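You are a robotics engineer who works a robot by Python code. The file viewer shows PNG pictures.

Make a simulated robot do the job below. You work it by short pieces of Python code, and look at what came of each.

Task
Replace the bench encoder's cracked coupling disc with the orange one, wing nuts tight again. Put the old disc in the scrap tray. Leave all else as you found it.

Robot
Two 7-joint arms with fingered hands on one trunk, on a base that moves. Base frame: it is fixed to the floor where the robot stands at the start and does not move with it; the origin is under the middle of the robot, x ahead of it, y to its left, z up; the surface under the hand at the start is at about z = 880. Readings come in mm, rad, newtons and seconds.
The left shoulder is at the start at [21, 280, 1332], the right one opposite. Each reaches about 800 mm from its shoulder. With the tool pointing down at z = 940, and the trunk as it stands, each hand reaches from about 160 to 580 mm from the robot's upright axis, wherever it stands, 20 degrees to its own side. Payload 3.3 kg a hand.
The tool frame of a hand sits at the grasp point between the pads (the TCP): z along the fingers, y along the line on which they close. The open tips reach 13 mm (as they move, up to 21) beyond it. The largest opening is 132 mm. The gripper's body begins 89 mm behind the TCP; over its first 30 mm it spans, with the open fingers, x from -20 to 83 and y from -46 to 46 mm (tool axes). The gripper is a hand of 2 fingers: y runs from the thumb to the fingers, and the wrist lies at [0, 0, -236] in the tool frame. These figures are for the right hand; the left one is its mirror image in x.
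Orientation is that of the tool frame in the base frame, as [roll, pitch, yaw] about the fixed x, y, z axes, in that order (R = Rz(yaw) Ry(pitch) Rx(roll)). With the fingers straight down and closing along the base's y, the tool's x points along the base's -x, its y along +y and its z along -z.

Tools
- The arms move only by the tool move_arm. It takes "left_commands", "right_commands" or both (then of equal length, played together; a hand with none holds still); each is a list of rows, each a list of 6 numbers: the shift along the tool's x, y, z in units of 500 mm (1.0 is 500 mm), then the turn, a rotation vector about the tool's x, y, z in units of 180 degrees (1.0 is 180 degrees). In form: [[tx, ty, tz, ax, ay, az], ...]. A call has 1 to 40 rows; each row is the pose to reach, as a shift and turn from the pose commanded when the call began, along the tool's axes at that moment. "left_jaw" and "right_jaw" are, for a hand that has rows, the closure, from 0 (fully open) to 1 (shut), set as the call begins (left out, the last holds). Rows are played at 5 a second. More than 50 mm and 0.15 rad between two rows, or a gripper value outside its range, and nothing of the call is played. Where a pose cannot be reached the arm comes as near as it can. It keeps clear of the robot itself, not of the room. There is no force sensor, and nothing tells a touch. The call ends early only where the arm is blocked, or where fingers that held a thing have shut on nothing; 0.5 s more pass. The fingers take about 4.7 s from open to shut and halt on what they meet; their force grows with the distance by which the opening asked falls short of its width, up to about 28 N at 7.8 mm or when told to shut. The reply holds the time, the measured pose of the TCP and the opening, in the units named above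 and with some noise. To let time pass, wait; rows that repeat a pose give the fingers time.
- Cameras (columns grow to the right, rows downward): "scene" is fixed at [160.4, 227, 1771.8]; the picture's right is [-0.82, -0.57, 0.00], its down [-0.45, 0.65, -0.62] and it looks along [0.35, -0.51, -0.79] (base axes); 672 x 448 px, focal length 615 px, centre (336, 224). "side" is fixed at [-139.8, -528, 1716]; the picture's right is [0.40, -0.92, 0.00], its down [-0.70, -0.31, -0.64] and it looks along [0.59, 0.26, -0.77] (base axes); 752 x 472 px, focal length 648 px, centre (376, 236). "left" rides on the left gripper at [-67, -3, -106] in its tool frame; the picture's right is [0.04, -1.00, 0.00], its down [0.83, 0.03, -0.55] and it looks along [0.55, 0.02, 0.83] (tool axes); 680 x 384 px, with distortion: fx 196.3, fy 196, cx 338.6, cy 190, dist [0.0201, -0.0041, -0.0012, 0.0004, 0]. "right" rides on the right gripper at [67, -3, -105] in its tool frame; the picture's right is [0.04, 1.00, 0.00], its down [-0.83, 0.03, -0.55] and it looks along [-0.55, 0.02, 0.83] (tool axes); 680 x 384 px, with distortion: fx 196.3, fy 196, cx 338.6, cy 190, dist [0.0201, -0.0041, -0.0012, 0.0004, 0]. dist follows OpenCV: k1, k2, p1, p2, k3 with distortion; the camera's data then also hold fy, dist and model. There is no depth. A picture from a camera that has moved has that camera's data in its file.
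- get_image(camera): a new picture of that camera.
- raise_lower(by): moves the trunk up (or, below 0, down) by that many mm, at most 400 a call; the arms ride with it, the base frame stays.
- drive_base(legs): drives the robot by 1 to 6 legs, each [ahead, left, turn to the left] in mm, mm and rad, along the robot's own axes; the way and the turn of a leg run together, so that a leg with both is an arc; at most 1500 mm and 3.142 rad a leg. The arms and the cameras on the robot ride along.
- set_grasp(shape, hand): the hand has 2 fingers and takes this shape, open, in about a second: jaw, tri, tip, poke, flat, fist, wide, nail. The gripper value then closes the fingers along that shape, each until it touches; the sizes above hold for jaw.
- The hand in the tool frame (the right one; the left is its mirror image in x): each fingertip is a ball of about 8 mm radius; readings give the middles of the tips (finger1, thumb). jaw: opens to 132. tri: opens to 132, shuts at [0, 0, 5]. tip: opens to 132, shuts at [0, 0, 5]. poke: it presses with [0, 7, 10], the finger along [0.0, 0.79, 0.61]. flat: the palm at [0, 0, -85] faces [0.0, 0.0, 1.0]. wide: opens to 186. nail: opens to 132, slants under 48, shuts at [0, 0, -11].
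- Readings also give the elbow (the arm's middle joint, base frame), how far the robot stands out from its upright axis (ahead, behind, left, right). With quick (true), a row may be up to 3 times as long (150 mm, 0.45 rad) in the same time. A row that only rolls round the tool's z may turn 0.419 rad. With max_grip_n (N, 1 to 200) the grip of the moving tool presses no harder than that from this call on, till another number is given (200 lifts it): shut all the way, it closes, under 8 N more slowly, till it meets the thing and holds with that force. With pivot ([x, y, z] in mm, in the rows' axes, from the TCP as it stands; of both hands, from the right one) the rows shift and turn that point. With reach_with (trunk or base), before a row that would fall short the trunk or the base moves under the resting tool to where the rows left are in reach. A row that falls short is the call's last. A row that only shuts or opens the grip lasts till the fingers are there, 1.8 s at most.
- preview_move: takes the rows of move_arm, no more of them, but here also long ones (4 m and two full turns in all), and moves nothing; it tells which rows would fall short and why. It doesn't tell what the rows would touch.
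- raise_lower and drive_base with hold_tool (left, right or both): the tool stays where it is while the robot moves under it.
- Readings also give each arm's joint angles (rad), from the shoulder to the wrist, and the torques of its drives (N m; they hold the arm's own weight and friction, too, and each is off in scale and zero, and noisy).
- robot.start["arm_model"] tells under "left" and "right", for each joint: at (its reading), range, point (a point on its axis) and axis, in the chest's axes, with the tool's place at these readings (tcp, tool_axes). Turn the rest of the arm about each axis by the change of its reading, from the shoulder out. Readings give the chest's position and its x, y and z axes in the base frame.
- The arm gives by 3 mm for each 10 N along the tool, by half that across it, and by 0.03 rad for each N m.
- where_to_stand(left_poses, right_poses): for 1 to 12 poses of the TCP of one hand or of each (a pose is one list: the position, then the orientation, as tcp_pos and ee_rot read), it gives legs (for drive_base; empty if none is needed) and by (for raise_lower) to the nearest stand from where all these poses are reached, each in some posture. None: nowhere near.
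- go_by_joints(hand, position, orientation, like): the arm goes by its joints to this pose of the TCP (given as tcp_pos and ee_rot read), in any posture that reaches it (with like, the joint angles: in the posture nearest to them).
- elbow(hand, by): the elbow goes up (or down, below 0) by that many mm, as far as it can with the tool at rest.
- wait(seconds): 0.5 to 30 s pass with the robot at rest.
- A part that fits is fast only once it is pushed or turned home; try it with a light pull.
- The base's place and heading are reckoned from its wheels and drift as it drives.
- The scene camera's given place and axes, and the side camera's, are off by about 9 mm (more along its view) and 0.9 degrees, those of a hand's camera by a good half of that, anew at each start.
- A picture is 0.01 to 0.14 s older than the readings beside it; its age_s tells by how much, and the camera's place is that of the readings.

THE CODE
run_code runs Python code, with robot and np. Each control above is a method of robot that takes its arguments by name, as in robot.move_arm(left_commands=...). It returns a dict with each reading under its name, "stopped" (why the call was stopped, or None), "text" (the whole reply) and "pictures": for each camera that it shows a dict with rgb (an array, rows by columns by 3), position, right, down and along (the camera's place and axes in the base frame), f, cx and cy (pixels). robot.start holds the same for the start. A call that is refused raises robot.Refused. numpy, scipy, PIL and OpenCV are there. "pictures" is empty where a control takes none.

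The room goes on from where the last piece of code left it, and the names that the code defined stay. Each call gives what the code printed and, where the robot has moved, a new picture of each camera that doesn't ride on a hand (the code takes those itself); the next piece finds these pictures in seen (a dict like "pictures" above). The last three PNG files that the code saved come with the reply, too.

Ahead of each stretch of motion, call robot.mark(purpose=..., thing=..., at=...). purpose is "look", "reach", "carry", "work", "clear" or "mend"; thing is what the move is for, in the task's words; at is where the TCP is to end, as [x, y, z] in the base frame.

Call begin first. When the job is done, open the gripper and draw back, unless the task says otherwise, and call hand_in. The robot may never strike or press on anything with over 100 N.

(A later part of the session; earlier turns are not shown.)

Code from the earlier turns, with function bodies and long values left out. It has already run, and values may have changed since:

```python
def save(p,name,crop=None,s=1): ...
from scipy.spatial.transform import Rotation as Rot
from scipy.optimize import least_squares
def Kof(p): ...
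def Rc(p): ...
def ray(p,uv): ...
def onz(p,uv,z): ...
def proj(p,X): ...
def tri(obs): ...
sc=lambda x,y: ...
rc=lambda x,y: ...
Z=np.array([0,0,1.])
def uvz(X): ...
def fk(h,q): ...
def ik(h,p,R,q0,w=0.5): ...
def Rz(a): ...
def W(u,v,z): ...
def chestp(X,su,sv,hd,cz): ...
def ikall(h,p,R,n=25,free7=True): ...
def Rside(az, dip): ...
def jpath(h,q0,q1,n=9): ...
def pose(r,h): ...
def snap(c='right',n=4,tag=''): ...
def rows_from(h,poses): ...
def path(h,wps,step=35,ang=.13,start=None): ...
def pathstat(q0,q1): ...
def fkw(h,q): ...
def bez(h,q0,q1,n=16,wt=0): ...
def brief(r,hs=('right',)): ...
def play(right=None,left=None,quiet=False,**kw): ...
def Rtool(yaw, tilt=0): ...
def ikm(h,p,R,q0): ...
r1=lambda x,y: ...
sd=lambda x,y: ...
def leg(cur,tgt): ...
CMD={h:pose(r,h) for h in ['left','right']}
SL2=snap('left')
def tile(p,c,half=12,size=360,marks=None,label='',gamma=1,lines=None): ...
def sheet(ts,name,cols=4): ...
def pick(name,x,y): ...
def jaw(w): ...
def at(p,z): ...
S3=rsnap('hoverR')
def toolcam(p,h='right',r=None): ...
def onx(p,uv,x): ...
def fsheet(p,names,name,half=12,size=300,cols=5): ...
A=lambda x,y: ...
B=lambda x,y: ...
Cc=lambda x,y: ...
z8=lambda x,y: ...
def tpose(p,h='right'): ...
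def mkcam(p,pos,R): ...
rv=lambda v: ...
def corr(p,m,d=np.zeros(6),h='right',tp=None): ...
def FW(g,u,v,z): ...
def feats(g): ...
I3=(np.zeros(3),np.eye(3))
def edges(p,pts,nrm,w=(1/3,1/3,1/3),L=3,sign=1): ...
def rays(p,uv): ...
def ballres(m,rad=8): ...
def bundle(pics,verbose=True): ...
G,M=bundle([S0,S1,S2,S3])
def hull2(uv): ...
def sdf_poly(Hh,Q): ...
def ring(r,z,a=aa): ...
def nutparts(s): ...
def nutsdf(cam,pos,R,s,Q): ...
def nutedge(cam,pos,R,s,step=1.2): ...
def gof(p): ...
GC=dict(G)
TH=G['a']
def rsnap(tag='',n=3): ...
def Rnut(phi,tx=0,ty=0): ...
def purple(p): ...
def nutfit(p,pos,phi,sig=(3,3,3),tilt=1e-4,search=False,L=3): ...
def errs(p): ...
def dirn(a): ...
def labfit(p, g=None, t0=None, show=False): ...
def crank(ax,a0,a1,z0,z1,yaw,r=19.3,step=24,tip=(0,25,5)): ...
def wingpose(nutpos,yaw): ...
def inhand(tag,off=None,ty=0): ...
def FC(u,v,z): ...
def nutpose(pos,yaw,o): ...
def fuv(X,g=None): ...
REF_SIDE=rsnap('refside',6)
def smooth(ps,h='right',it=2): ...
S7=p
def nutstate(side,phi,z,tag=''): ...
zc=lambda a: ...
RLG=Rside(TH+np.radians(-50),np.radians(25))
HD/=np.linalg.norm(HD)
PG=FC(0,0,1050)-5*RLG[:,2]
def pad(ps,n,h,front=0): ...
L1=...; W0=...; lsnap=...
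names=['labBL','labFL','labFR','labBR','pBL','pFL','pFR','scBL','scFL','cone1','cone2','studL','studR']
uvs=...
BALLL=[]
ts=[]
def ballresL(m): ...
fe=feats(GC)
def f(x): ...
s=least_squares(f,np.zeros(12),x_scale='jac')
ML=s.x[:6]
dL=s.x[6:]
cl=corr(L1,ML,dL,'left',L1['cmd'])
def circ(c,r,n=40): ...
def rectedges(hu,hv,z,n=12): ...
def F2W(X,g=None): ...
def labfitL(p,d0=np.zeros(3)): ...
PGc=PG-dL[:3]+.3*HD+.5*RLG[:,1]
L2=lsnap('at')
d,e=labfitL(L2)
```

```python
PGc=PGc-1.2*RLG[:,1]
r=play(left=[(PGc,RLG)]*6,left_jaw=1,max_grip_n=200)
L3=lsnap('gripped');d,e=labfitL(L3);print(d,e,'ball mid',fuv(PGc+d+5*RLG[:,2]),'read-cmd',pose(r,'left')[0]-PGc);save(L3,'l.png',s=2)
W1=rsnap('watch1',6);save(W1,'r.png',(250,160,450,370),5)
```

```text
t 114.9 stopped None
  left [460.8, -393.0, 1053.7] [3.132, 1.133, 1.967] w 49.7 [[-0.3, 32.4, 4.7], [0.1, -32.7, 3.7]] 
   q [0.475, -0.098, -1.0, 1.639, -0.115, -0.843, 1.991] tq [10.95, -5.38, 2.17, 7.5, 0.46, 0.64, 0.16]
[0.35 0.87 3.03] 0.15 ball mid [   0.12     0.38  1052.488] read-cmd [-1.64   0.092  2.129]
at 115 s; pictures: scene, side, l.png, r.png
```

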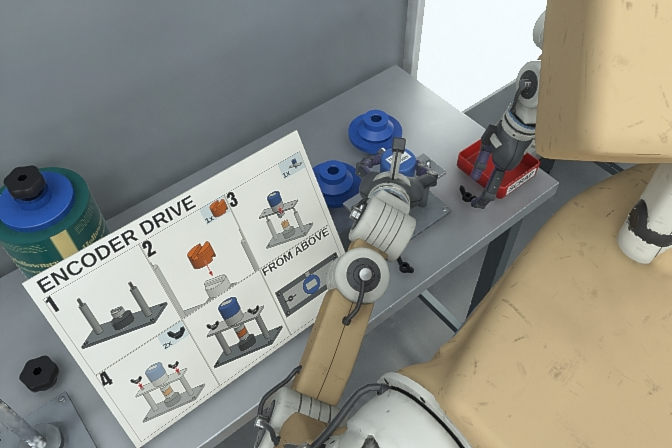

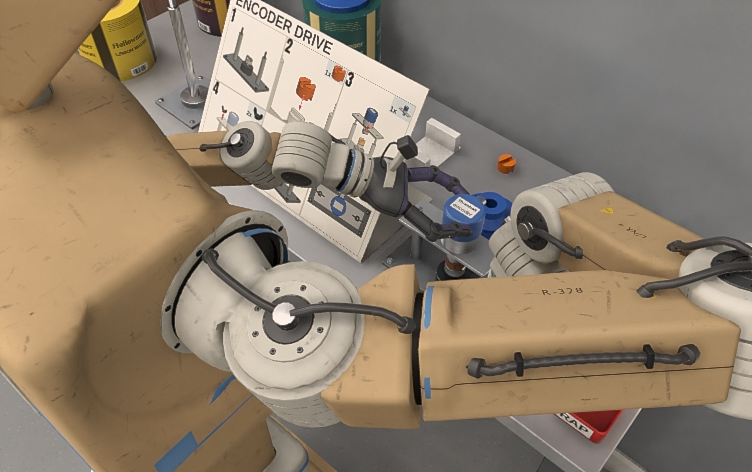

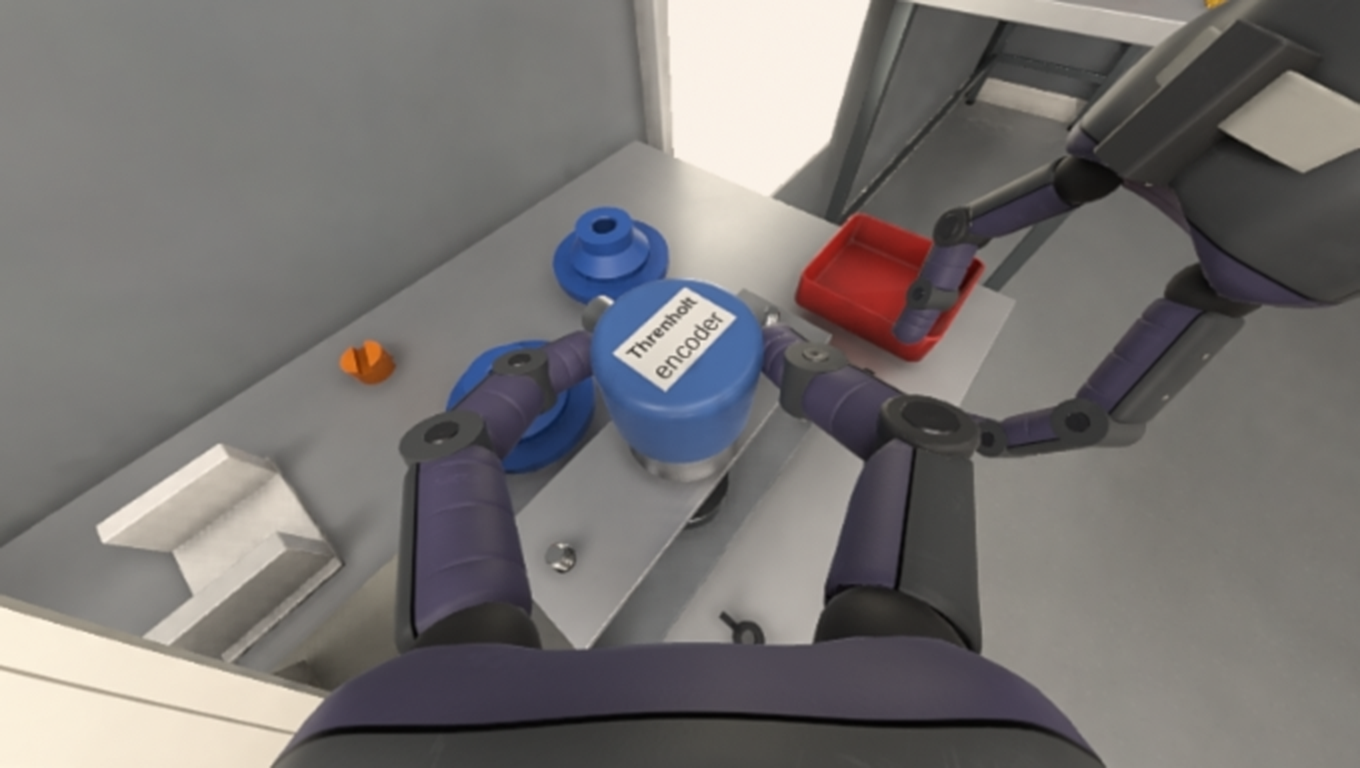

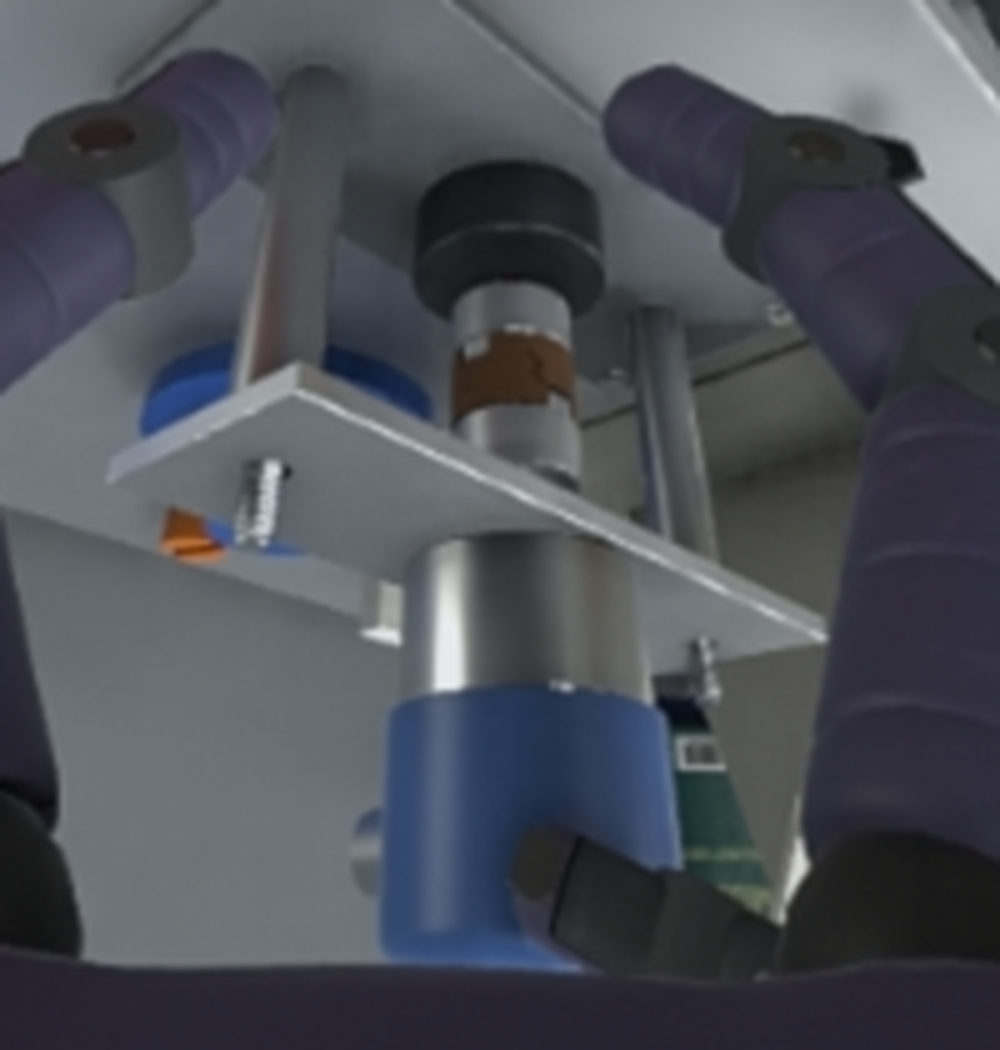

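```python
robot.mark(purpose='carry',thing='encoder',at=(PGc+75*Z).tolist())
r=play(left=path('left',[(PGc+11*Z,RLG,2.8)]))
L4=lsnap('up11');print('read-cmd',pose(r,'left')[0]-CMD['left'][0]);save(L4,'l.png',s=2)
W2=rsnap('watch2',6);save(W2,'r.png',(250,160,450,370),5)
```

```text
t 116.0 stopped None
  left [461.1, -393.6, 1063.0] [3.129, 1.132, 1.966] w 49.9 [[-0.3, 32.4, 4.7], [0.1, -32.7, 3.7]] 
   q [0.478, -0.106, -0.99, 1.662, -0.129, -0.878, 1.997] tq [13.08, -7.78, 2.52, 9.32, 0.57, 1.44, 0.2]
read-cmd [-1.34  -0.508  0.429]
at 116 s; pictures: scene, side, l.png, r.png
```

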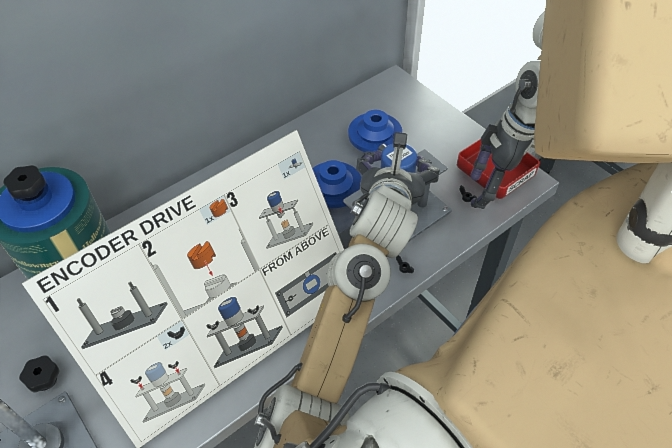

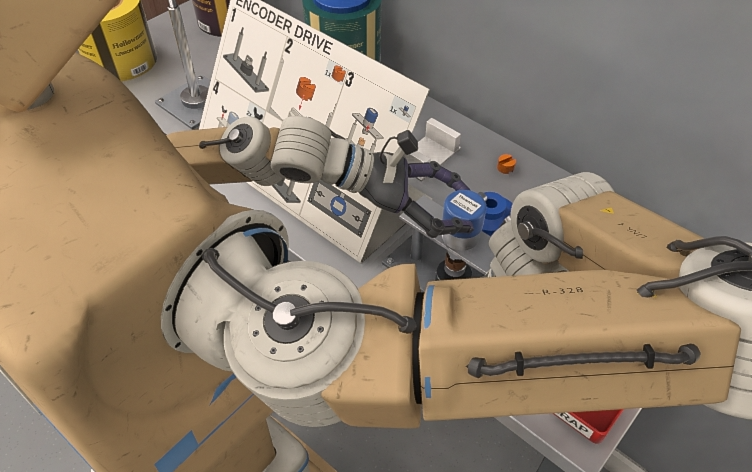

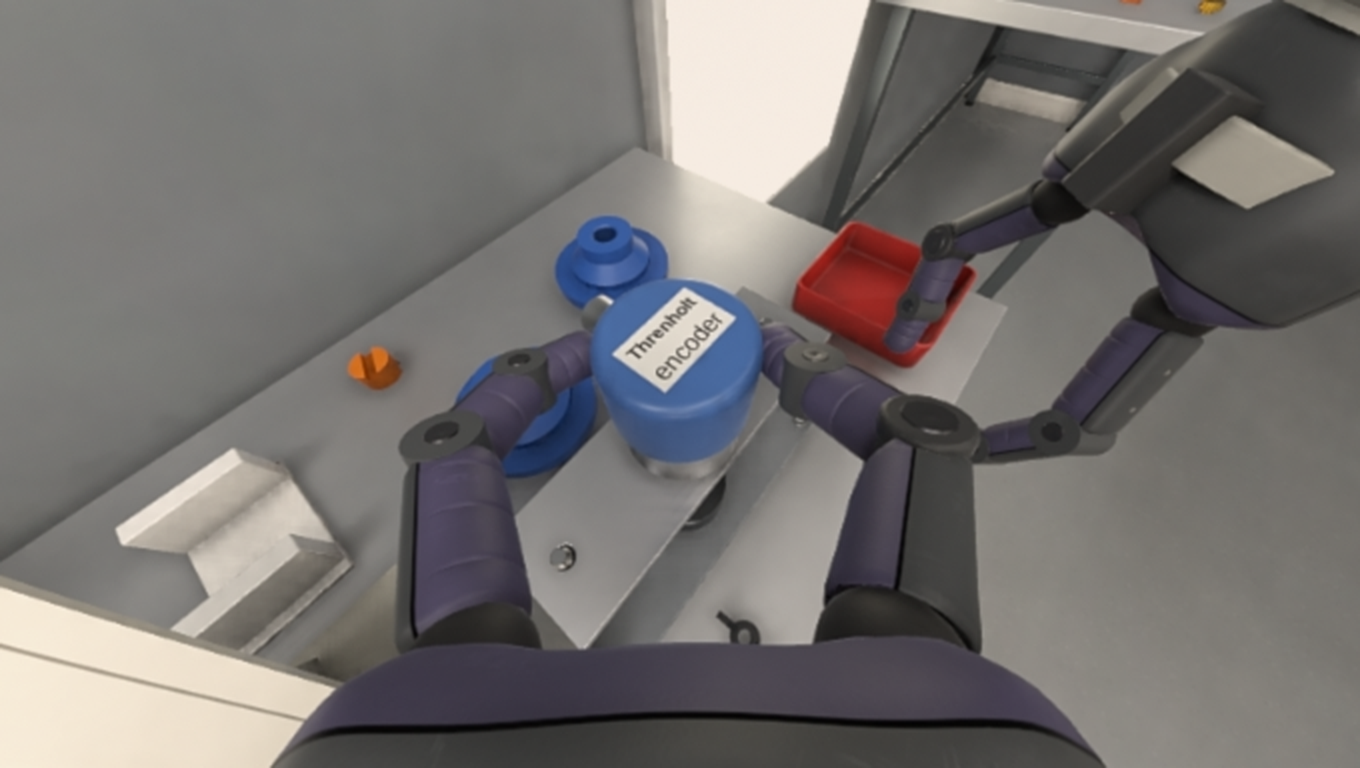

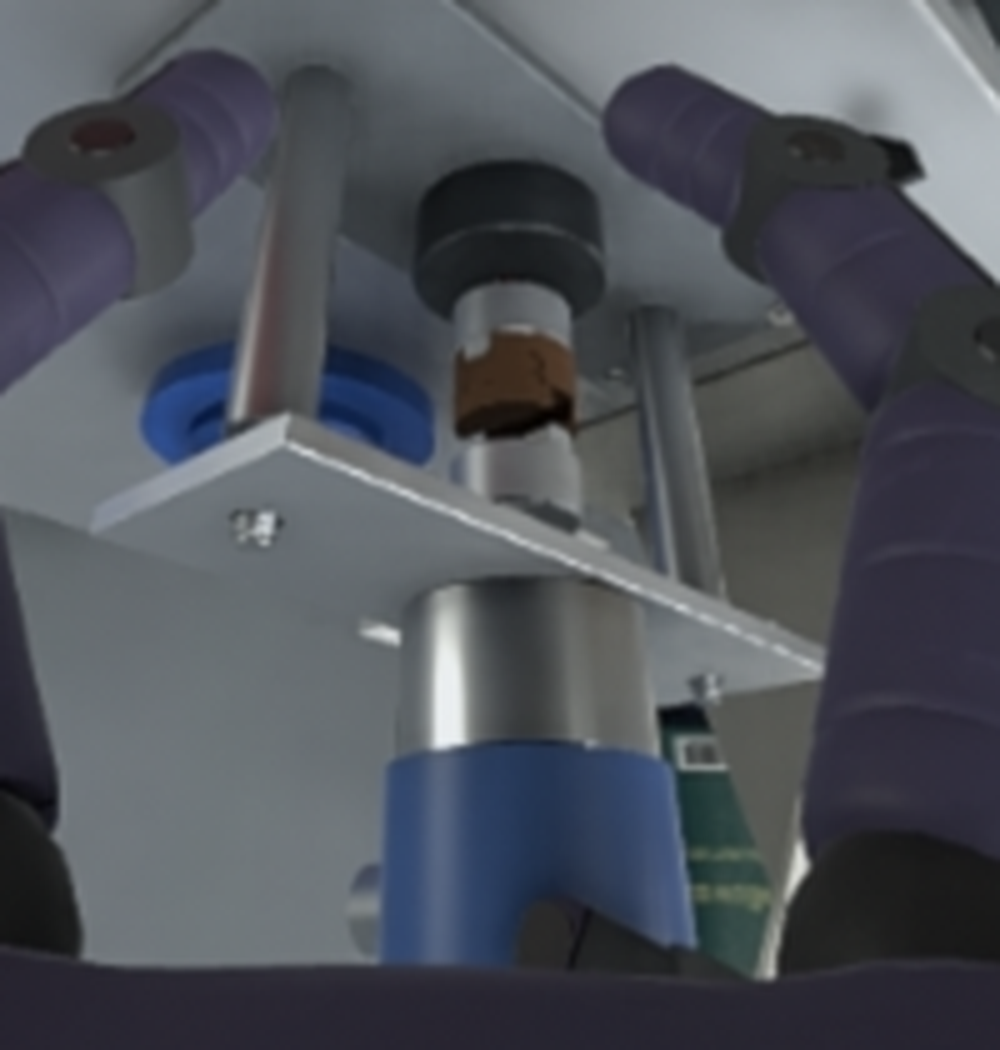

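```python
r=play(left=path('left',[(PGc+28*Z,RLG,4.3)]))
L5=lsnap('up28');W3=rsnap('watch3',6);save(W3,'r.png',(250,160,450,370),5)
PARK=FC(300,-75,1118)
pl=smooth(path('left',[(PGc+45*Z,None,9),(FC(20,-45,1118),None,14),(FC(70,-70,1122),None,18),(FC(270,-75,1118),None,24),(PARK,None,10)]),'left')
pv=robot.preview_move(left_commands=rows_from('left',pl))['text'];print(pv)
if pv.startswith('every'):
    robot.mark(purpose='carry',thing='encoder',at=PARK.tolist())
    r=play(left=pl)
    L6=lsnap('park');save(L6,'l.png',s=2);W4=rsnap('watch4',6);save(W4,'a.png',(250,160,450,370),5)
```

```text
t 117.1 stopped None
  left [461.3, -392.4, 1079.9] [3.131, 1.132, 1.966] w 49.9 [[-0.3, 32.4, 4.7], [0.1, -32.7, 3.7]] 
   q [0.513, -0.106, -0.981, 1.695, -0.178, -0.923, 2.056] tq [13.06, -7.49, 2.88, 8.61, 0.74, 1.46, 0.16]
left hand would fall short: row 16, 19 (row 16: joint 5, 7 at its end (1 is at the shoulder); short by 22.0 mm and 0.017 rad; another posture of the arm reaches the last pose; with reach_with the robot looks for a place from which the rows are in reach)
left fingertips at the last pose, as now bent (base frame): [[510.0, -79.0, 1118.0], [449.0, -104.0, 1118.0]]
at 117 s; pictures: scene, side, r.png
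```

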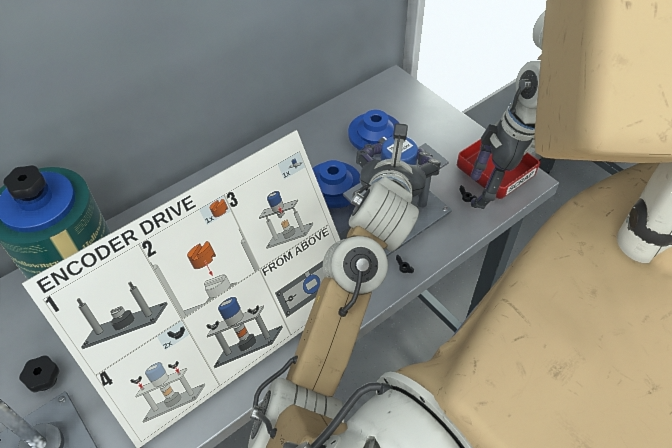

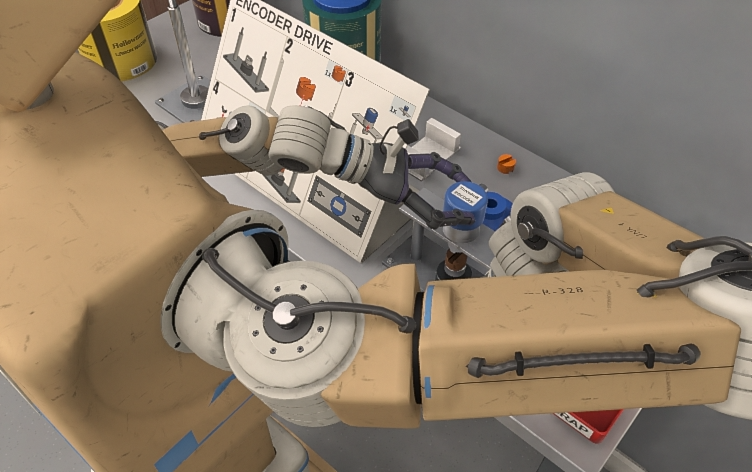

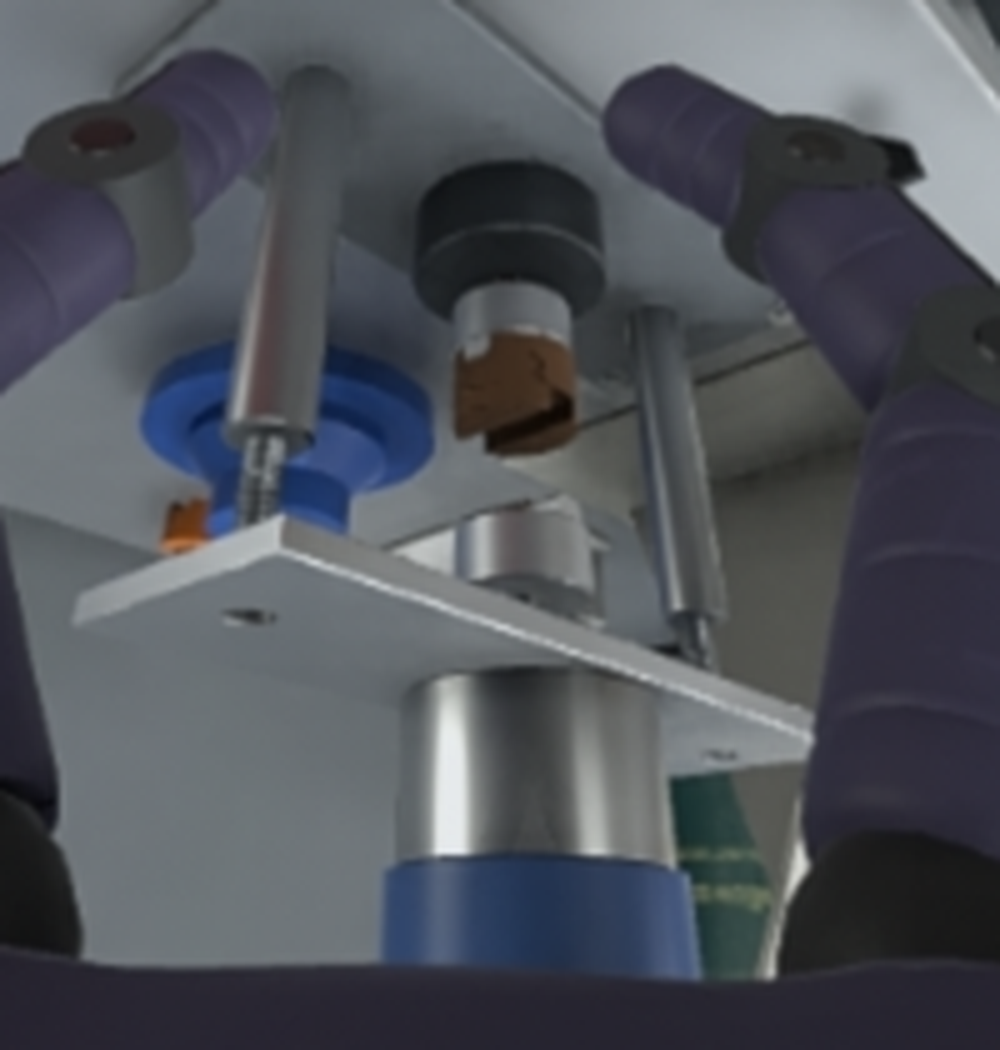

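```python
for v,z,u in [(-42,1108,300),(-50,1100,300),(-42,1108,260)]:
    PARK=FC(u,v,z)
    pl=smooth(path('left',[(PGc+42*Z,None,7),(FC(15,v*.75,z),None,12),(FC(55,v,z),None,18),(FC(u-25,v,z),None,24),(PARK,None,10)]),'left')
    back=path('left',[(FC(55,v,z),None,24),(PGc+42*Z,None,15),(PGc,None,10)],start=pl[-1])
    pv=robot.preview_move(left_commands=rows_from('left',(pl+back[1::2])))['text'];print(v,z,u,pv)
    if pv.startswith('every'): break
if pv.startswith('every'):
    robot.mark(purpose='carry',thing='encoder',at=PARK.tolist())
    r=play(left=pl)
    L6=lsnap('park');save(L6,'l.png',s=2);W4=rsnap('watch4',6);save(W4,'a.png',(250,160,450,370),5)
```

```text
-42 1108 300 every row is in reach
left fingertips at the last pose, as now bent (base frame): [[493.0, -384.0, 1060.0], [432.0, -410.0, 1060.0]]
t 122.0 stopped None
  left [510.9, -97.3, 1108.8] [3.133, 1.132, 1.968] w 49.9 [[-0.3, 32.4, 4.7], [0.1, -32.7, 3.7]] 
   q [0.237, 0.604, -0.099, 2.388, -1.187, -0.445, 2.838] tq [10.55, 2.53, 3.47, 6.0, 2.17, 0.45, 0.17]
at 122 s; pictures: scene, side, l.png, a.png
```

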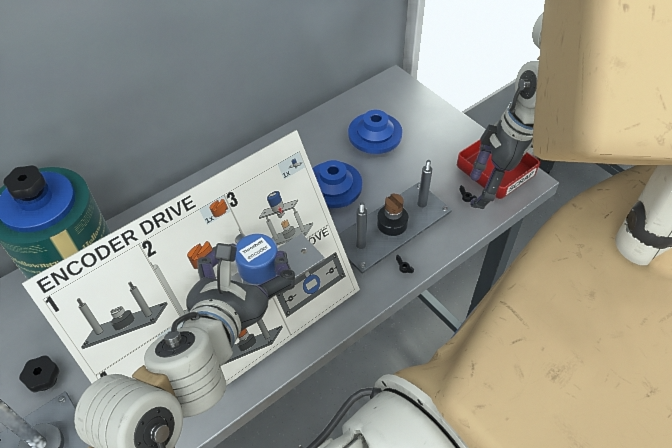

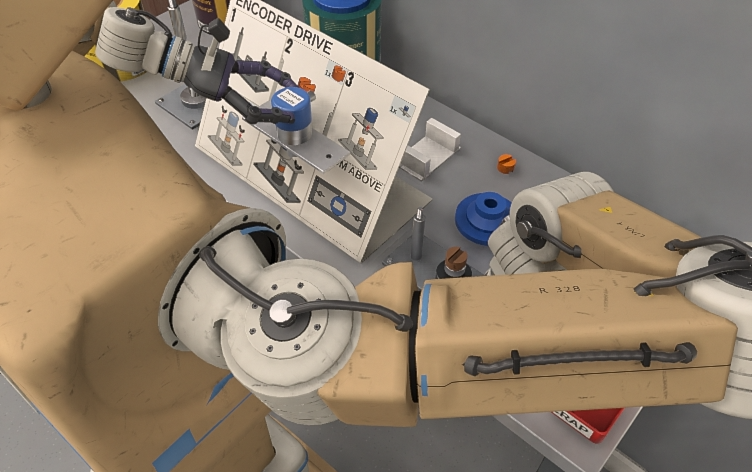

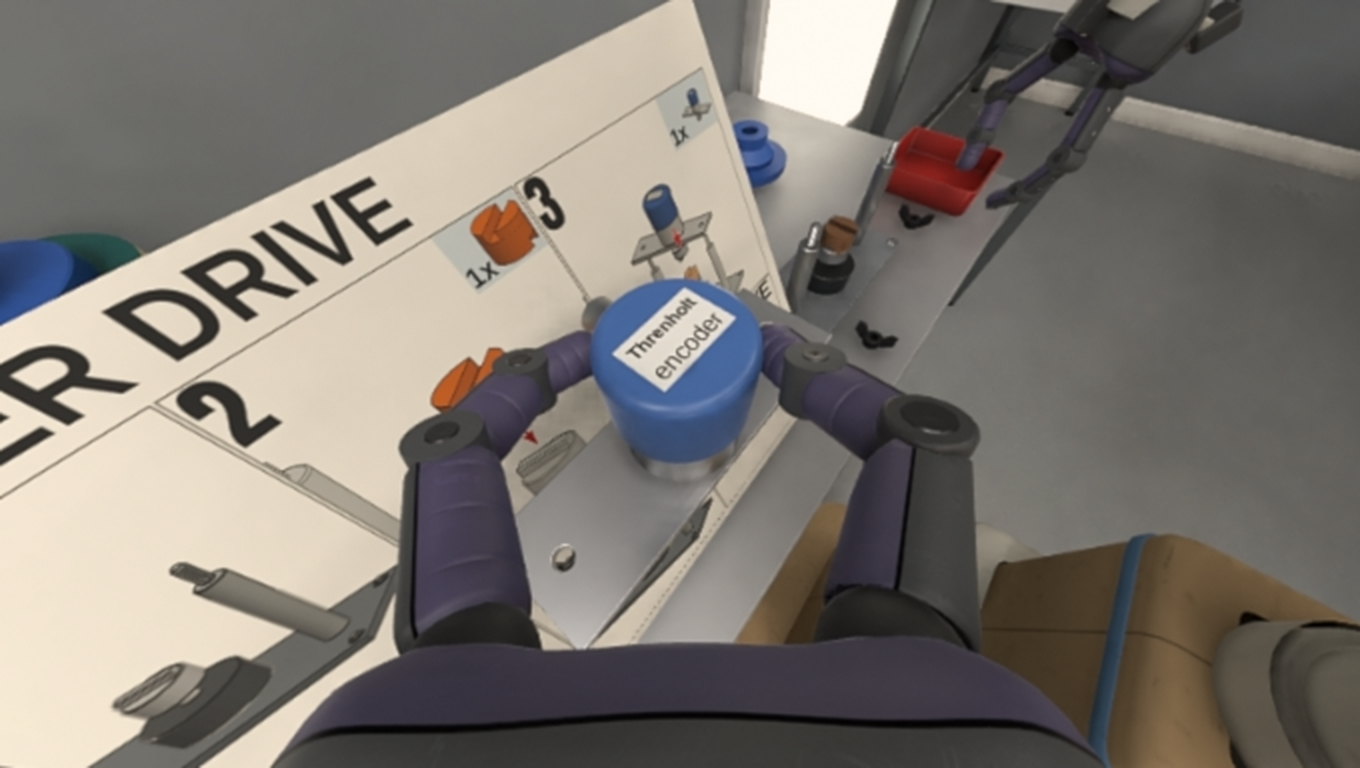

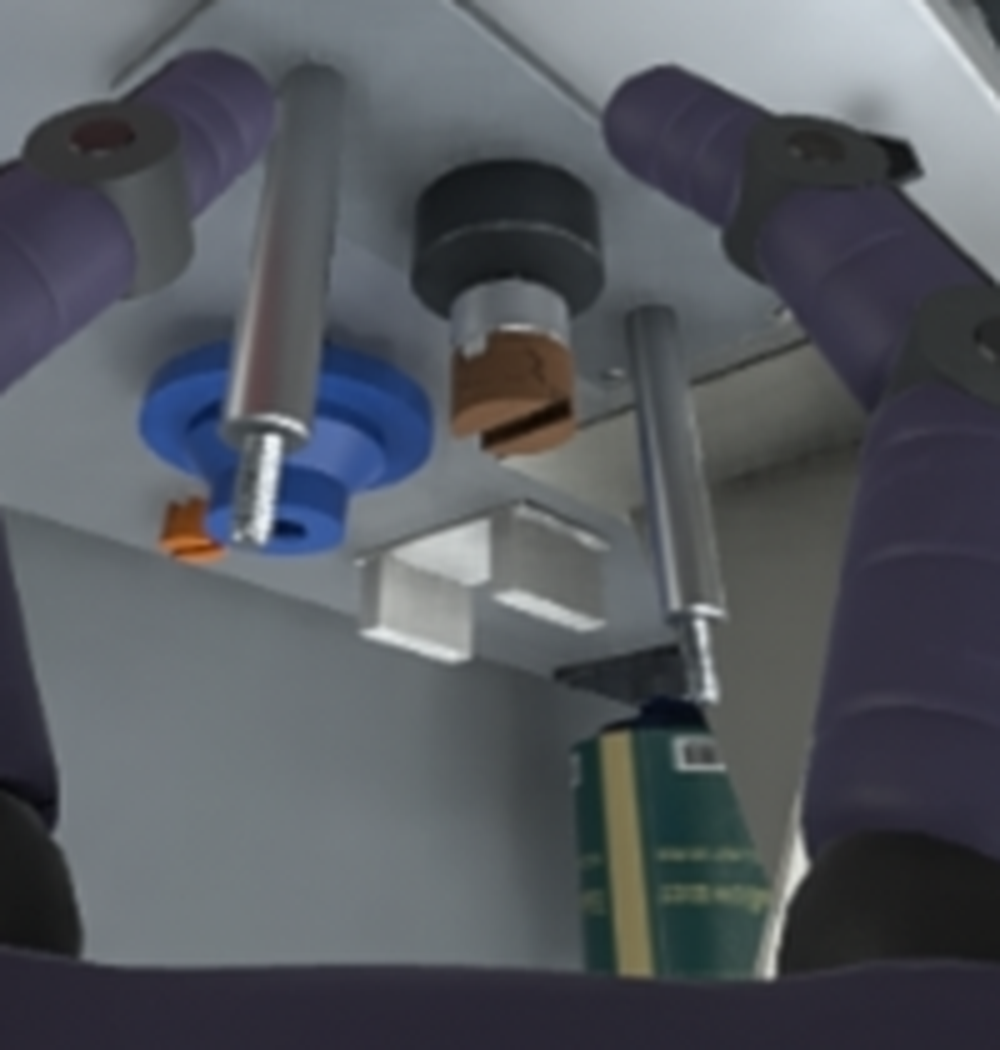

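```python
c3=corr(S3,M,S3['d']);print('wall/floor',[fuv(onz(c3,uv,0)) for uv in [(500,270),(570,370)]],[fuv(onz(S7['c'],uv,0)) for uv in [(480,305),(520,375)]])
YD=68
ps=smooth(path('right',[(FC(-85,-80,1022),Rtool(50,8),20),(FC(-8,-12,1032),Rtool(YD),24),(FC(0,0,1005),None,15),(FC(0,0,972),None,12)]),it=1)
pv=robot.preview_move(right_commands=rows_from('right',ps))['text'];print(pv)
robot.mark(purpose='reach',thing='cracked coupling disc',at=FC(0,0,943).tolist())
r=play(ps);D1=rsnap('oldhover',6);save(D1,'r.png',s=2);save(D1,'a.png',(280,100,400,220),8)
```

```text
wall/floor [array([-1612.554,  1595.573,     0.   ]), array([-4269.938,  4138.102,     0.   ])] [array([-2112.066,  1671.563,     0.   ]), array([-4438.816,  3408.506,     0.   ])]
every row is in reach
right fingertips at the last pose, as now bent (base frame): [[440.0, -377.0, 967.0], [488.0, -416.0, 968.0]]
t 125.8 stopped None
  right [462.5, -395.9, 973.2] [-3.141, -0.002, -2.253] w 44.9 [[0.0, 30.3, 4.4], [0.1, -30.5, 3.9]] 
   q [1.77, 0.218, -2.154, 1.503, -1.042, 0.22, 0.126] tq [14.83, 0.27, 5.02, -1.49, -0.08, -0.02, -0.24]
at 126 s; pictures: scene, side, r.png, a.png
```

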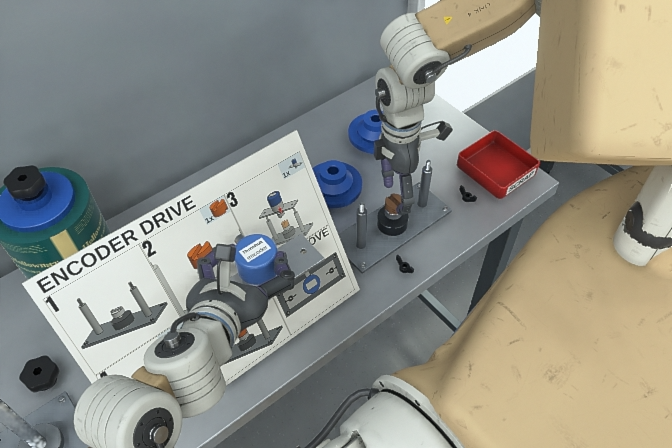

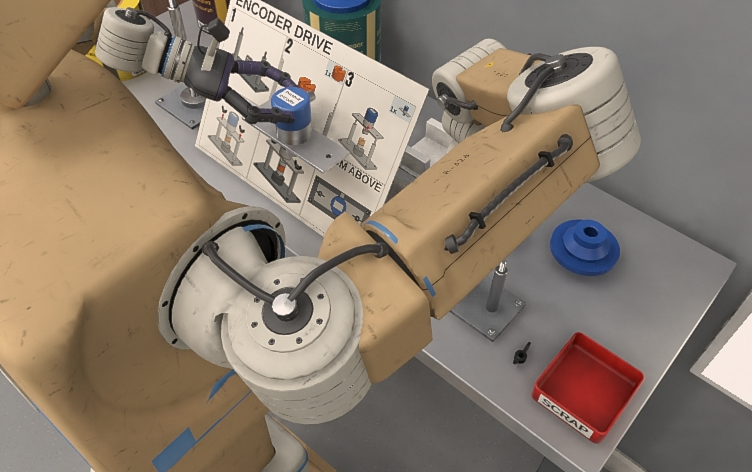

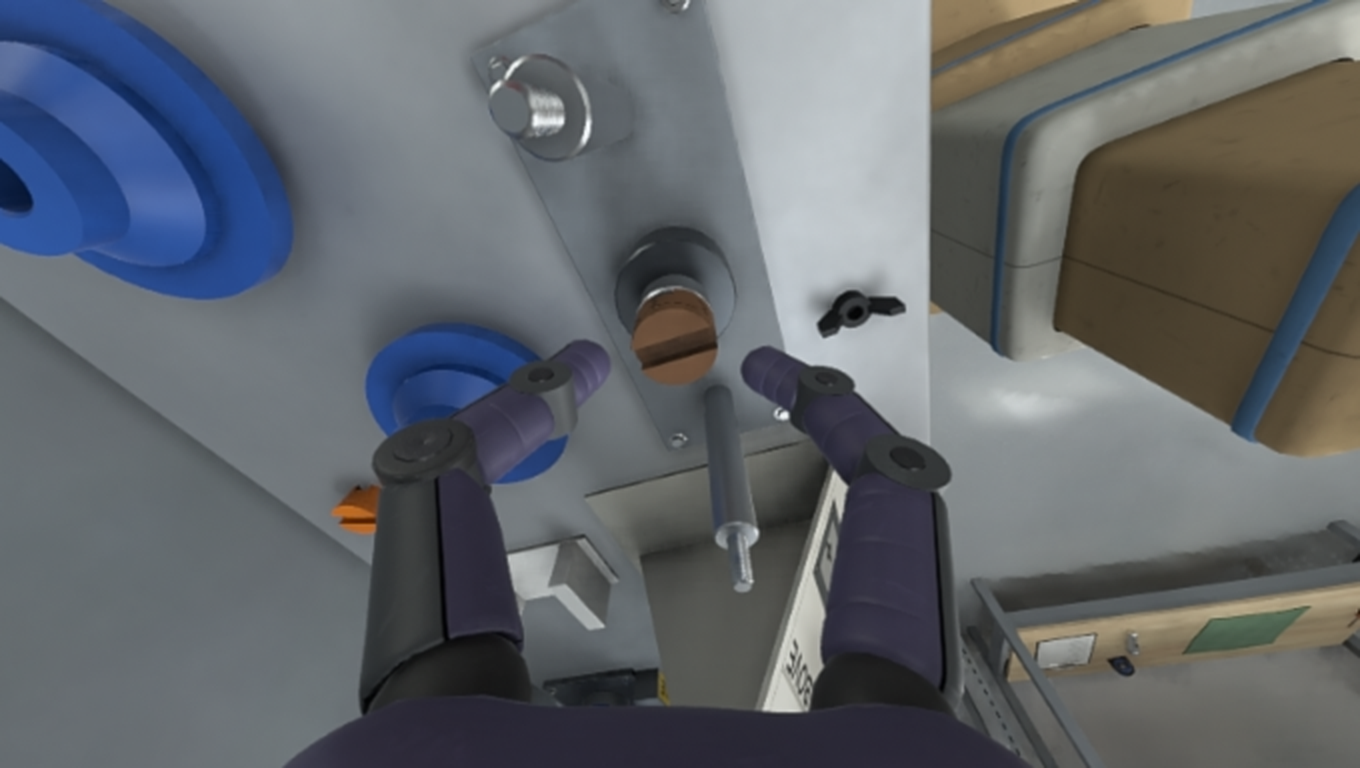

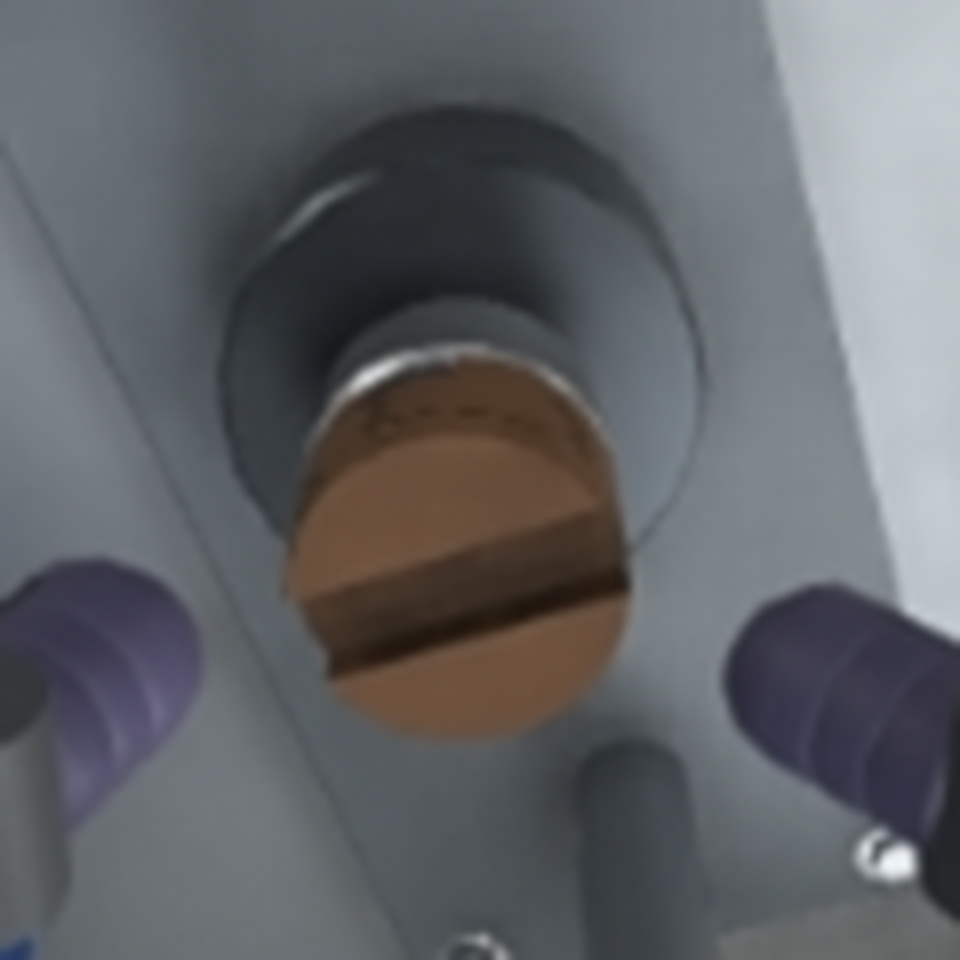

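```python
def discedges(DS,cam_local,n=60):
    # model edge points and tangents, disc axes: top slot along x; only those in sight
    Rr,H,w,d=DS;X=[];D=[];K=[];ca=np.arctan2(cam_local[1],cam_local[0]);dist=np.hypot(*cam_local[:2]);lim=np.arccos(min(1,Rr/dist))
    for a in np.linspace(0,2*np.pi,n,endpoint=False):
        x,y=Rr*np.cos(a),Rr*np.sin(a);t=[-np.sin(a),np.cos(a),0];front=np.cos(a-ca)>np.cos(lim)
        if abs(y)>w/2+1: X.append([x,y,H]);D.append(t);K.append(0 if front else 1)
        if front and abs(x)>w/2+1: X.append([x,y,0]);D.append(t);K.append(1)
    for s in (1,-1):
        for z in np.linspace(d+1,H-d-1,4): X.append([Rr*np.cos(ca+s*lim),Rr*np.sin(ca+s*lim),z]);D.append([0,0,1]);K.append(1)
        for x in np.linspace(-Rr+3,Rr-3,12): X.append([x,s*w/2,H]);D.append([1,0,0]);K.append(0)
    return np.array(X),np.array(D,float),np.array(K)
def Rdisc(phi,tx=0,ty=0): return rv([tx,ty,0])@Rz(TH+np.radians(phi))
def discobs(p,pos,R,DS,L):
    c=p['c'];X,D,K=discedges(DS,R.T@(c['position']-pos));u=proj(c,pos+X@R.T);tg=proj(c,pos+(X+.5*D)@R.T)-u
    n=np.c_[tg[:,1],-tg[:,0]];n/=np.linalg.norm(n,axis=1)[:,None];n*=np.sign(((u-proj(c,pos+R[:,2]*DS[1]/2))*n).sum(1))[:,None]
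    e1,s1=edges(p,u,n,w=(-1,0,1),L=L);e0,s0=edges(p,u,n,w=(.6,.4,0),L=min(L,2.5),sign=0)
    e=np.where(K[:,None]==1,e1,e0);st=np.where(K==1,s1,s0);ii=np.clip(e.round().astype(int),0,[679,383])
    k=(st>4)&~purple(p)[ii[:,1],ii[:,0]];return X[k],e[k],n[k],u
def discfit(p,pos,phi,sig=(4,4,4),tilt=1e-4,DS_=None,freeshape=False,Ls=(8,5,3,2,1.5)):
    DS1=np.array(DS if DS_ is None else DS_,float);x0=np.r_[pos,phi,0,0];x=x0.copy();sc_=np.array([1,1,1,1,.02,.02])
    for L in Ls:
        X,e,n,u=discobs(p,x[:3],Rdisc(*x[3:]),DS1,L)
        def f(y):
            z=x+(y[:6]-1)*sc_;X2=X.copy();rim=np.hypot(X[:,0],X[:,1])>DS1[0]-.1
            X2[rim,:2]*=1+(y[6]-1)/DS1[0];X2[:,2]*=1+(y[7]-1)/DS1[1];X2[~rim,1]*=1+(y[8]-1)/DS1[2]
            return np.r_[((proj(p['c'],z[:3]+X2@Rdisc(*z[3:]).T)-e)*n).sum(1)/.5,(z[:3]-x0[:3])/sig,z[4:]/tilt,(y[6:]-1)/(2 if freeshape else 1e-3)]
        s=least_squares(f,np.ones(9),loss='soft_l1',diff_step=1e-2);x=x+(s.x[:6]-1)*sc_;DS1[:3]+=s.x[6:]-1
    X,e,n,u=discobs(p,x[:3],Rdisc(*x[3:]),DS1,1.5)
    t=tile(p,proj(p['c'],x[:3]+10*Z)[0],45,500,marks=u,label=p['tag'],gamma=.8)
    return x,t,round(float(s.fun[:-8].std()*.5),2),DS1
DS=np.array([16,21,8,6.])
def pnp(p,pts,uv,sg=(3,.004)):
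    f=lambda d:np.r_[(proj(corr(p,M,d,tp=p['cmd']),pts)-np.array(uv)).ravel()/.4,d[:3]/sg[0],d[3:]/sg[1]]
    s=least_squares(f,np.zeros(6),x_scale='jac');p['c']=corr(p,M,s.x,tp=p['cmd']);p['d']=s.x;print(p['tag'],'pnp',s.x,(s.fun[:-6]*.4).round(1));return s.x
fe=feats(GC)
sheet([tile(D1,proj(D1['c'],fe[k])[0],14,300,label=k,gamma=.8) for k in ['studR','studL','scBL','scFL','scBR']]+[tile(REF_SIDE,proj(REF_SIDE['c'],X)[0],h,300,gamma=.8) for X,h in [(fe['scFR'],14),(fe['pFR'],14),(FC(-16,0,930),20),(FC(0,-16,945),24)]]+[tile(W4,proj(W4['c'],fe[k])[0],14,300,label=k,gamma=.8) for k in ['scFR','studR','studL']],'a.png',5)
x,t,e,ds=discfit(D1,FC(0,0,927),0,sig=(4,4,.01),freeshape=True);print(fuv(x[:3]),x[3],e,ds);sheet([t],'b.png')
```

```text
[  3.535   2.288 927.   ] -0.06913223302588345 0.16 [16.778 20.422  9.548  6.   ]
at 126 s; pictures: a.png, b.png
```

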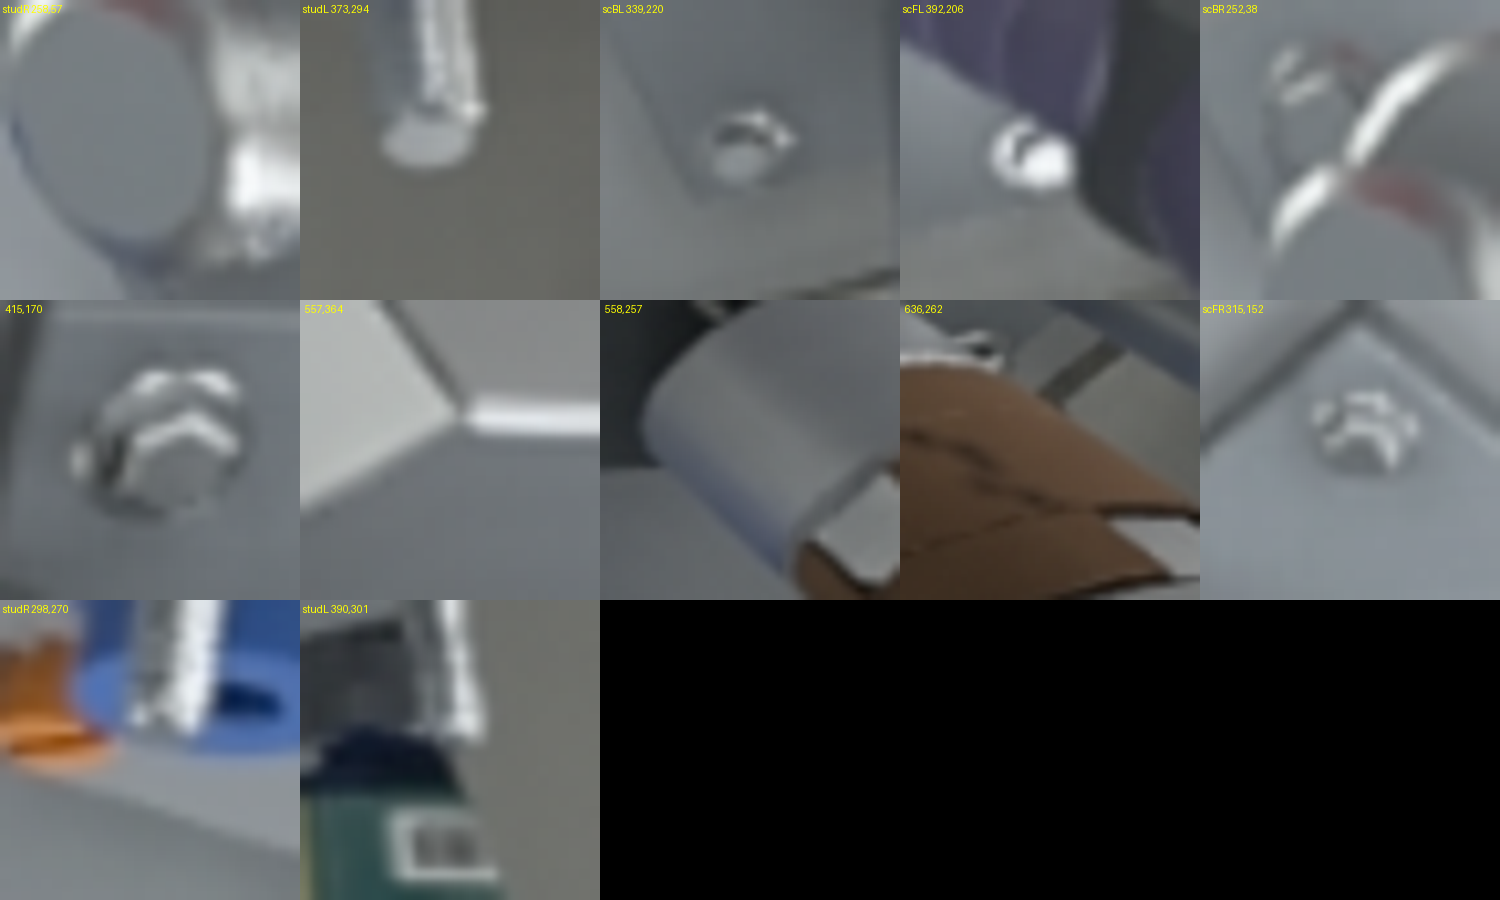

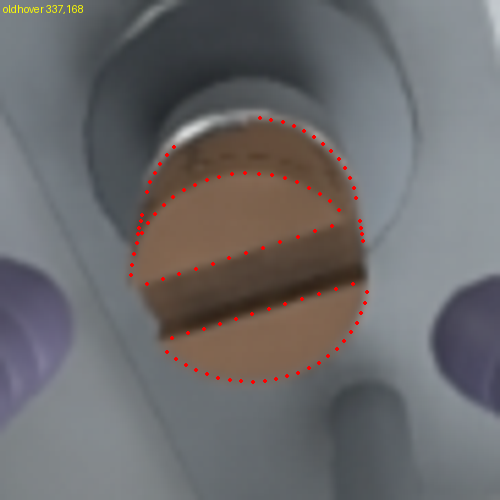

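```python
pnp(D1,[fe[k] for k in ['studR','studL','scBL','scFL']],[A(113,125),A(426,141),A(750,148),A(1032,154)])
pnp(REF_SIDE,[fe['scFR'],fe['pFR']],[A(162,445),A(463,420)])
pnp(W4,[fe[k] for k in ['scFR','studR','studL']],[A(1365,433),A(168,735),A(446,745)])
ts=[]
for z in (932,934,936):
  for p in (D1,W4):
    x,t,e,ds=discfit(p,FC(0,0,z),0,sig=(4,4,.01),freeshape=True,DS_=[16,19.5,9,6]);print(z,p['tag'],fuv(x[:3]),x[3].round(1),e,ds)
    if z==934: ts.append(t)
c=REF_SIDE['c'];ts.append(tile(c,(610,265),65,500,lines=[proj(c,circ(FC(0,0,z),16)) for z in (934,953.5)]))
sheet(ts,'b.png')
```

```text
oldhover pnp [-0.757  1.101  0.78  -0.004  0.002  0.001] [ 0.   0.1  0.   0.1 -1.  -0.   0.9 -0.4]
refside pnp [ 0.119 -0.64   0.554  0.     0.    -0.   ] [ 0. -0. -0.  0.]
watch4 pnp [ 1.543 -1.107  0.905 -0.003 -0.001  0.006] [ 0.   0.3 -0.4  0.   0.6 -0.4]
932 oldhover [  2.278   0.451 932.   ] 0.0 0.15 [16.281 20.022  9.269  6.   ]
932 watch4 [  6.028   4.5   932.   ] -0.6 0.33 [16.422 20.073  8.218  6.   ]
934 oldhover [  1.389   0.102 934.   ] -0.0 0.15 [16.068 19.742  9.145  6.   ]
934 watch4 [  3.299   2.234 934.   ] -0.5 0.33 [16.183 19.764  8.13   6.   ]
936 oldhover [  0.471  -0.251 936.   ] -0.0 0.15 [15.841 19.521  9.01   6.   ]
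936 watch4 [  0.578  -0.051 936.   ] -0.7 0.33 [15.94  19.462  8.026  6.   ]
at 126 s; pictures: b.png
```

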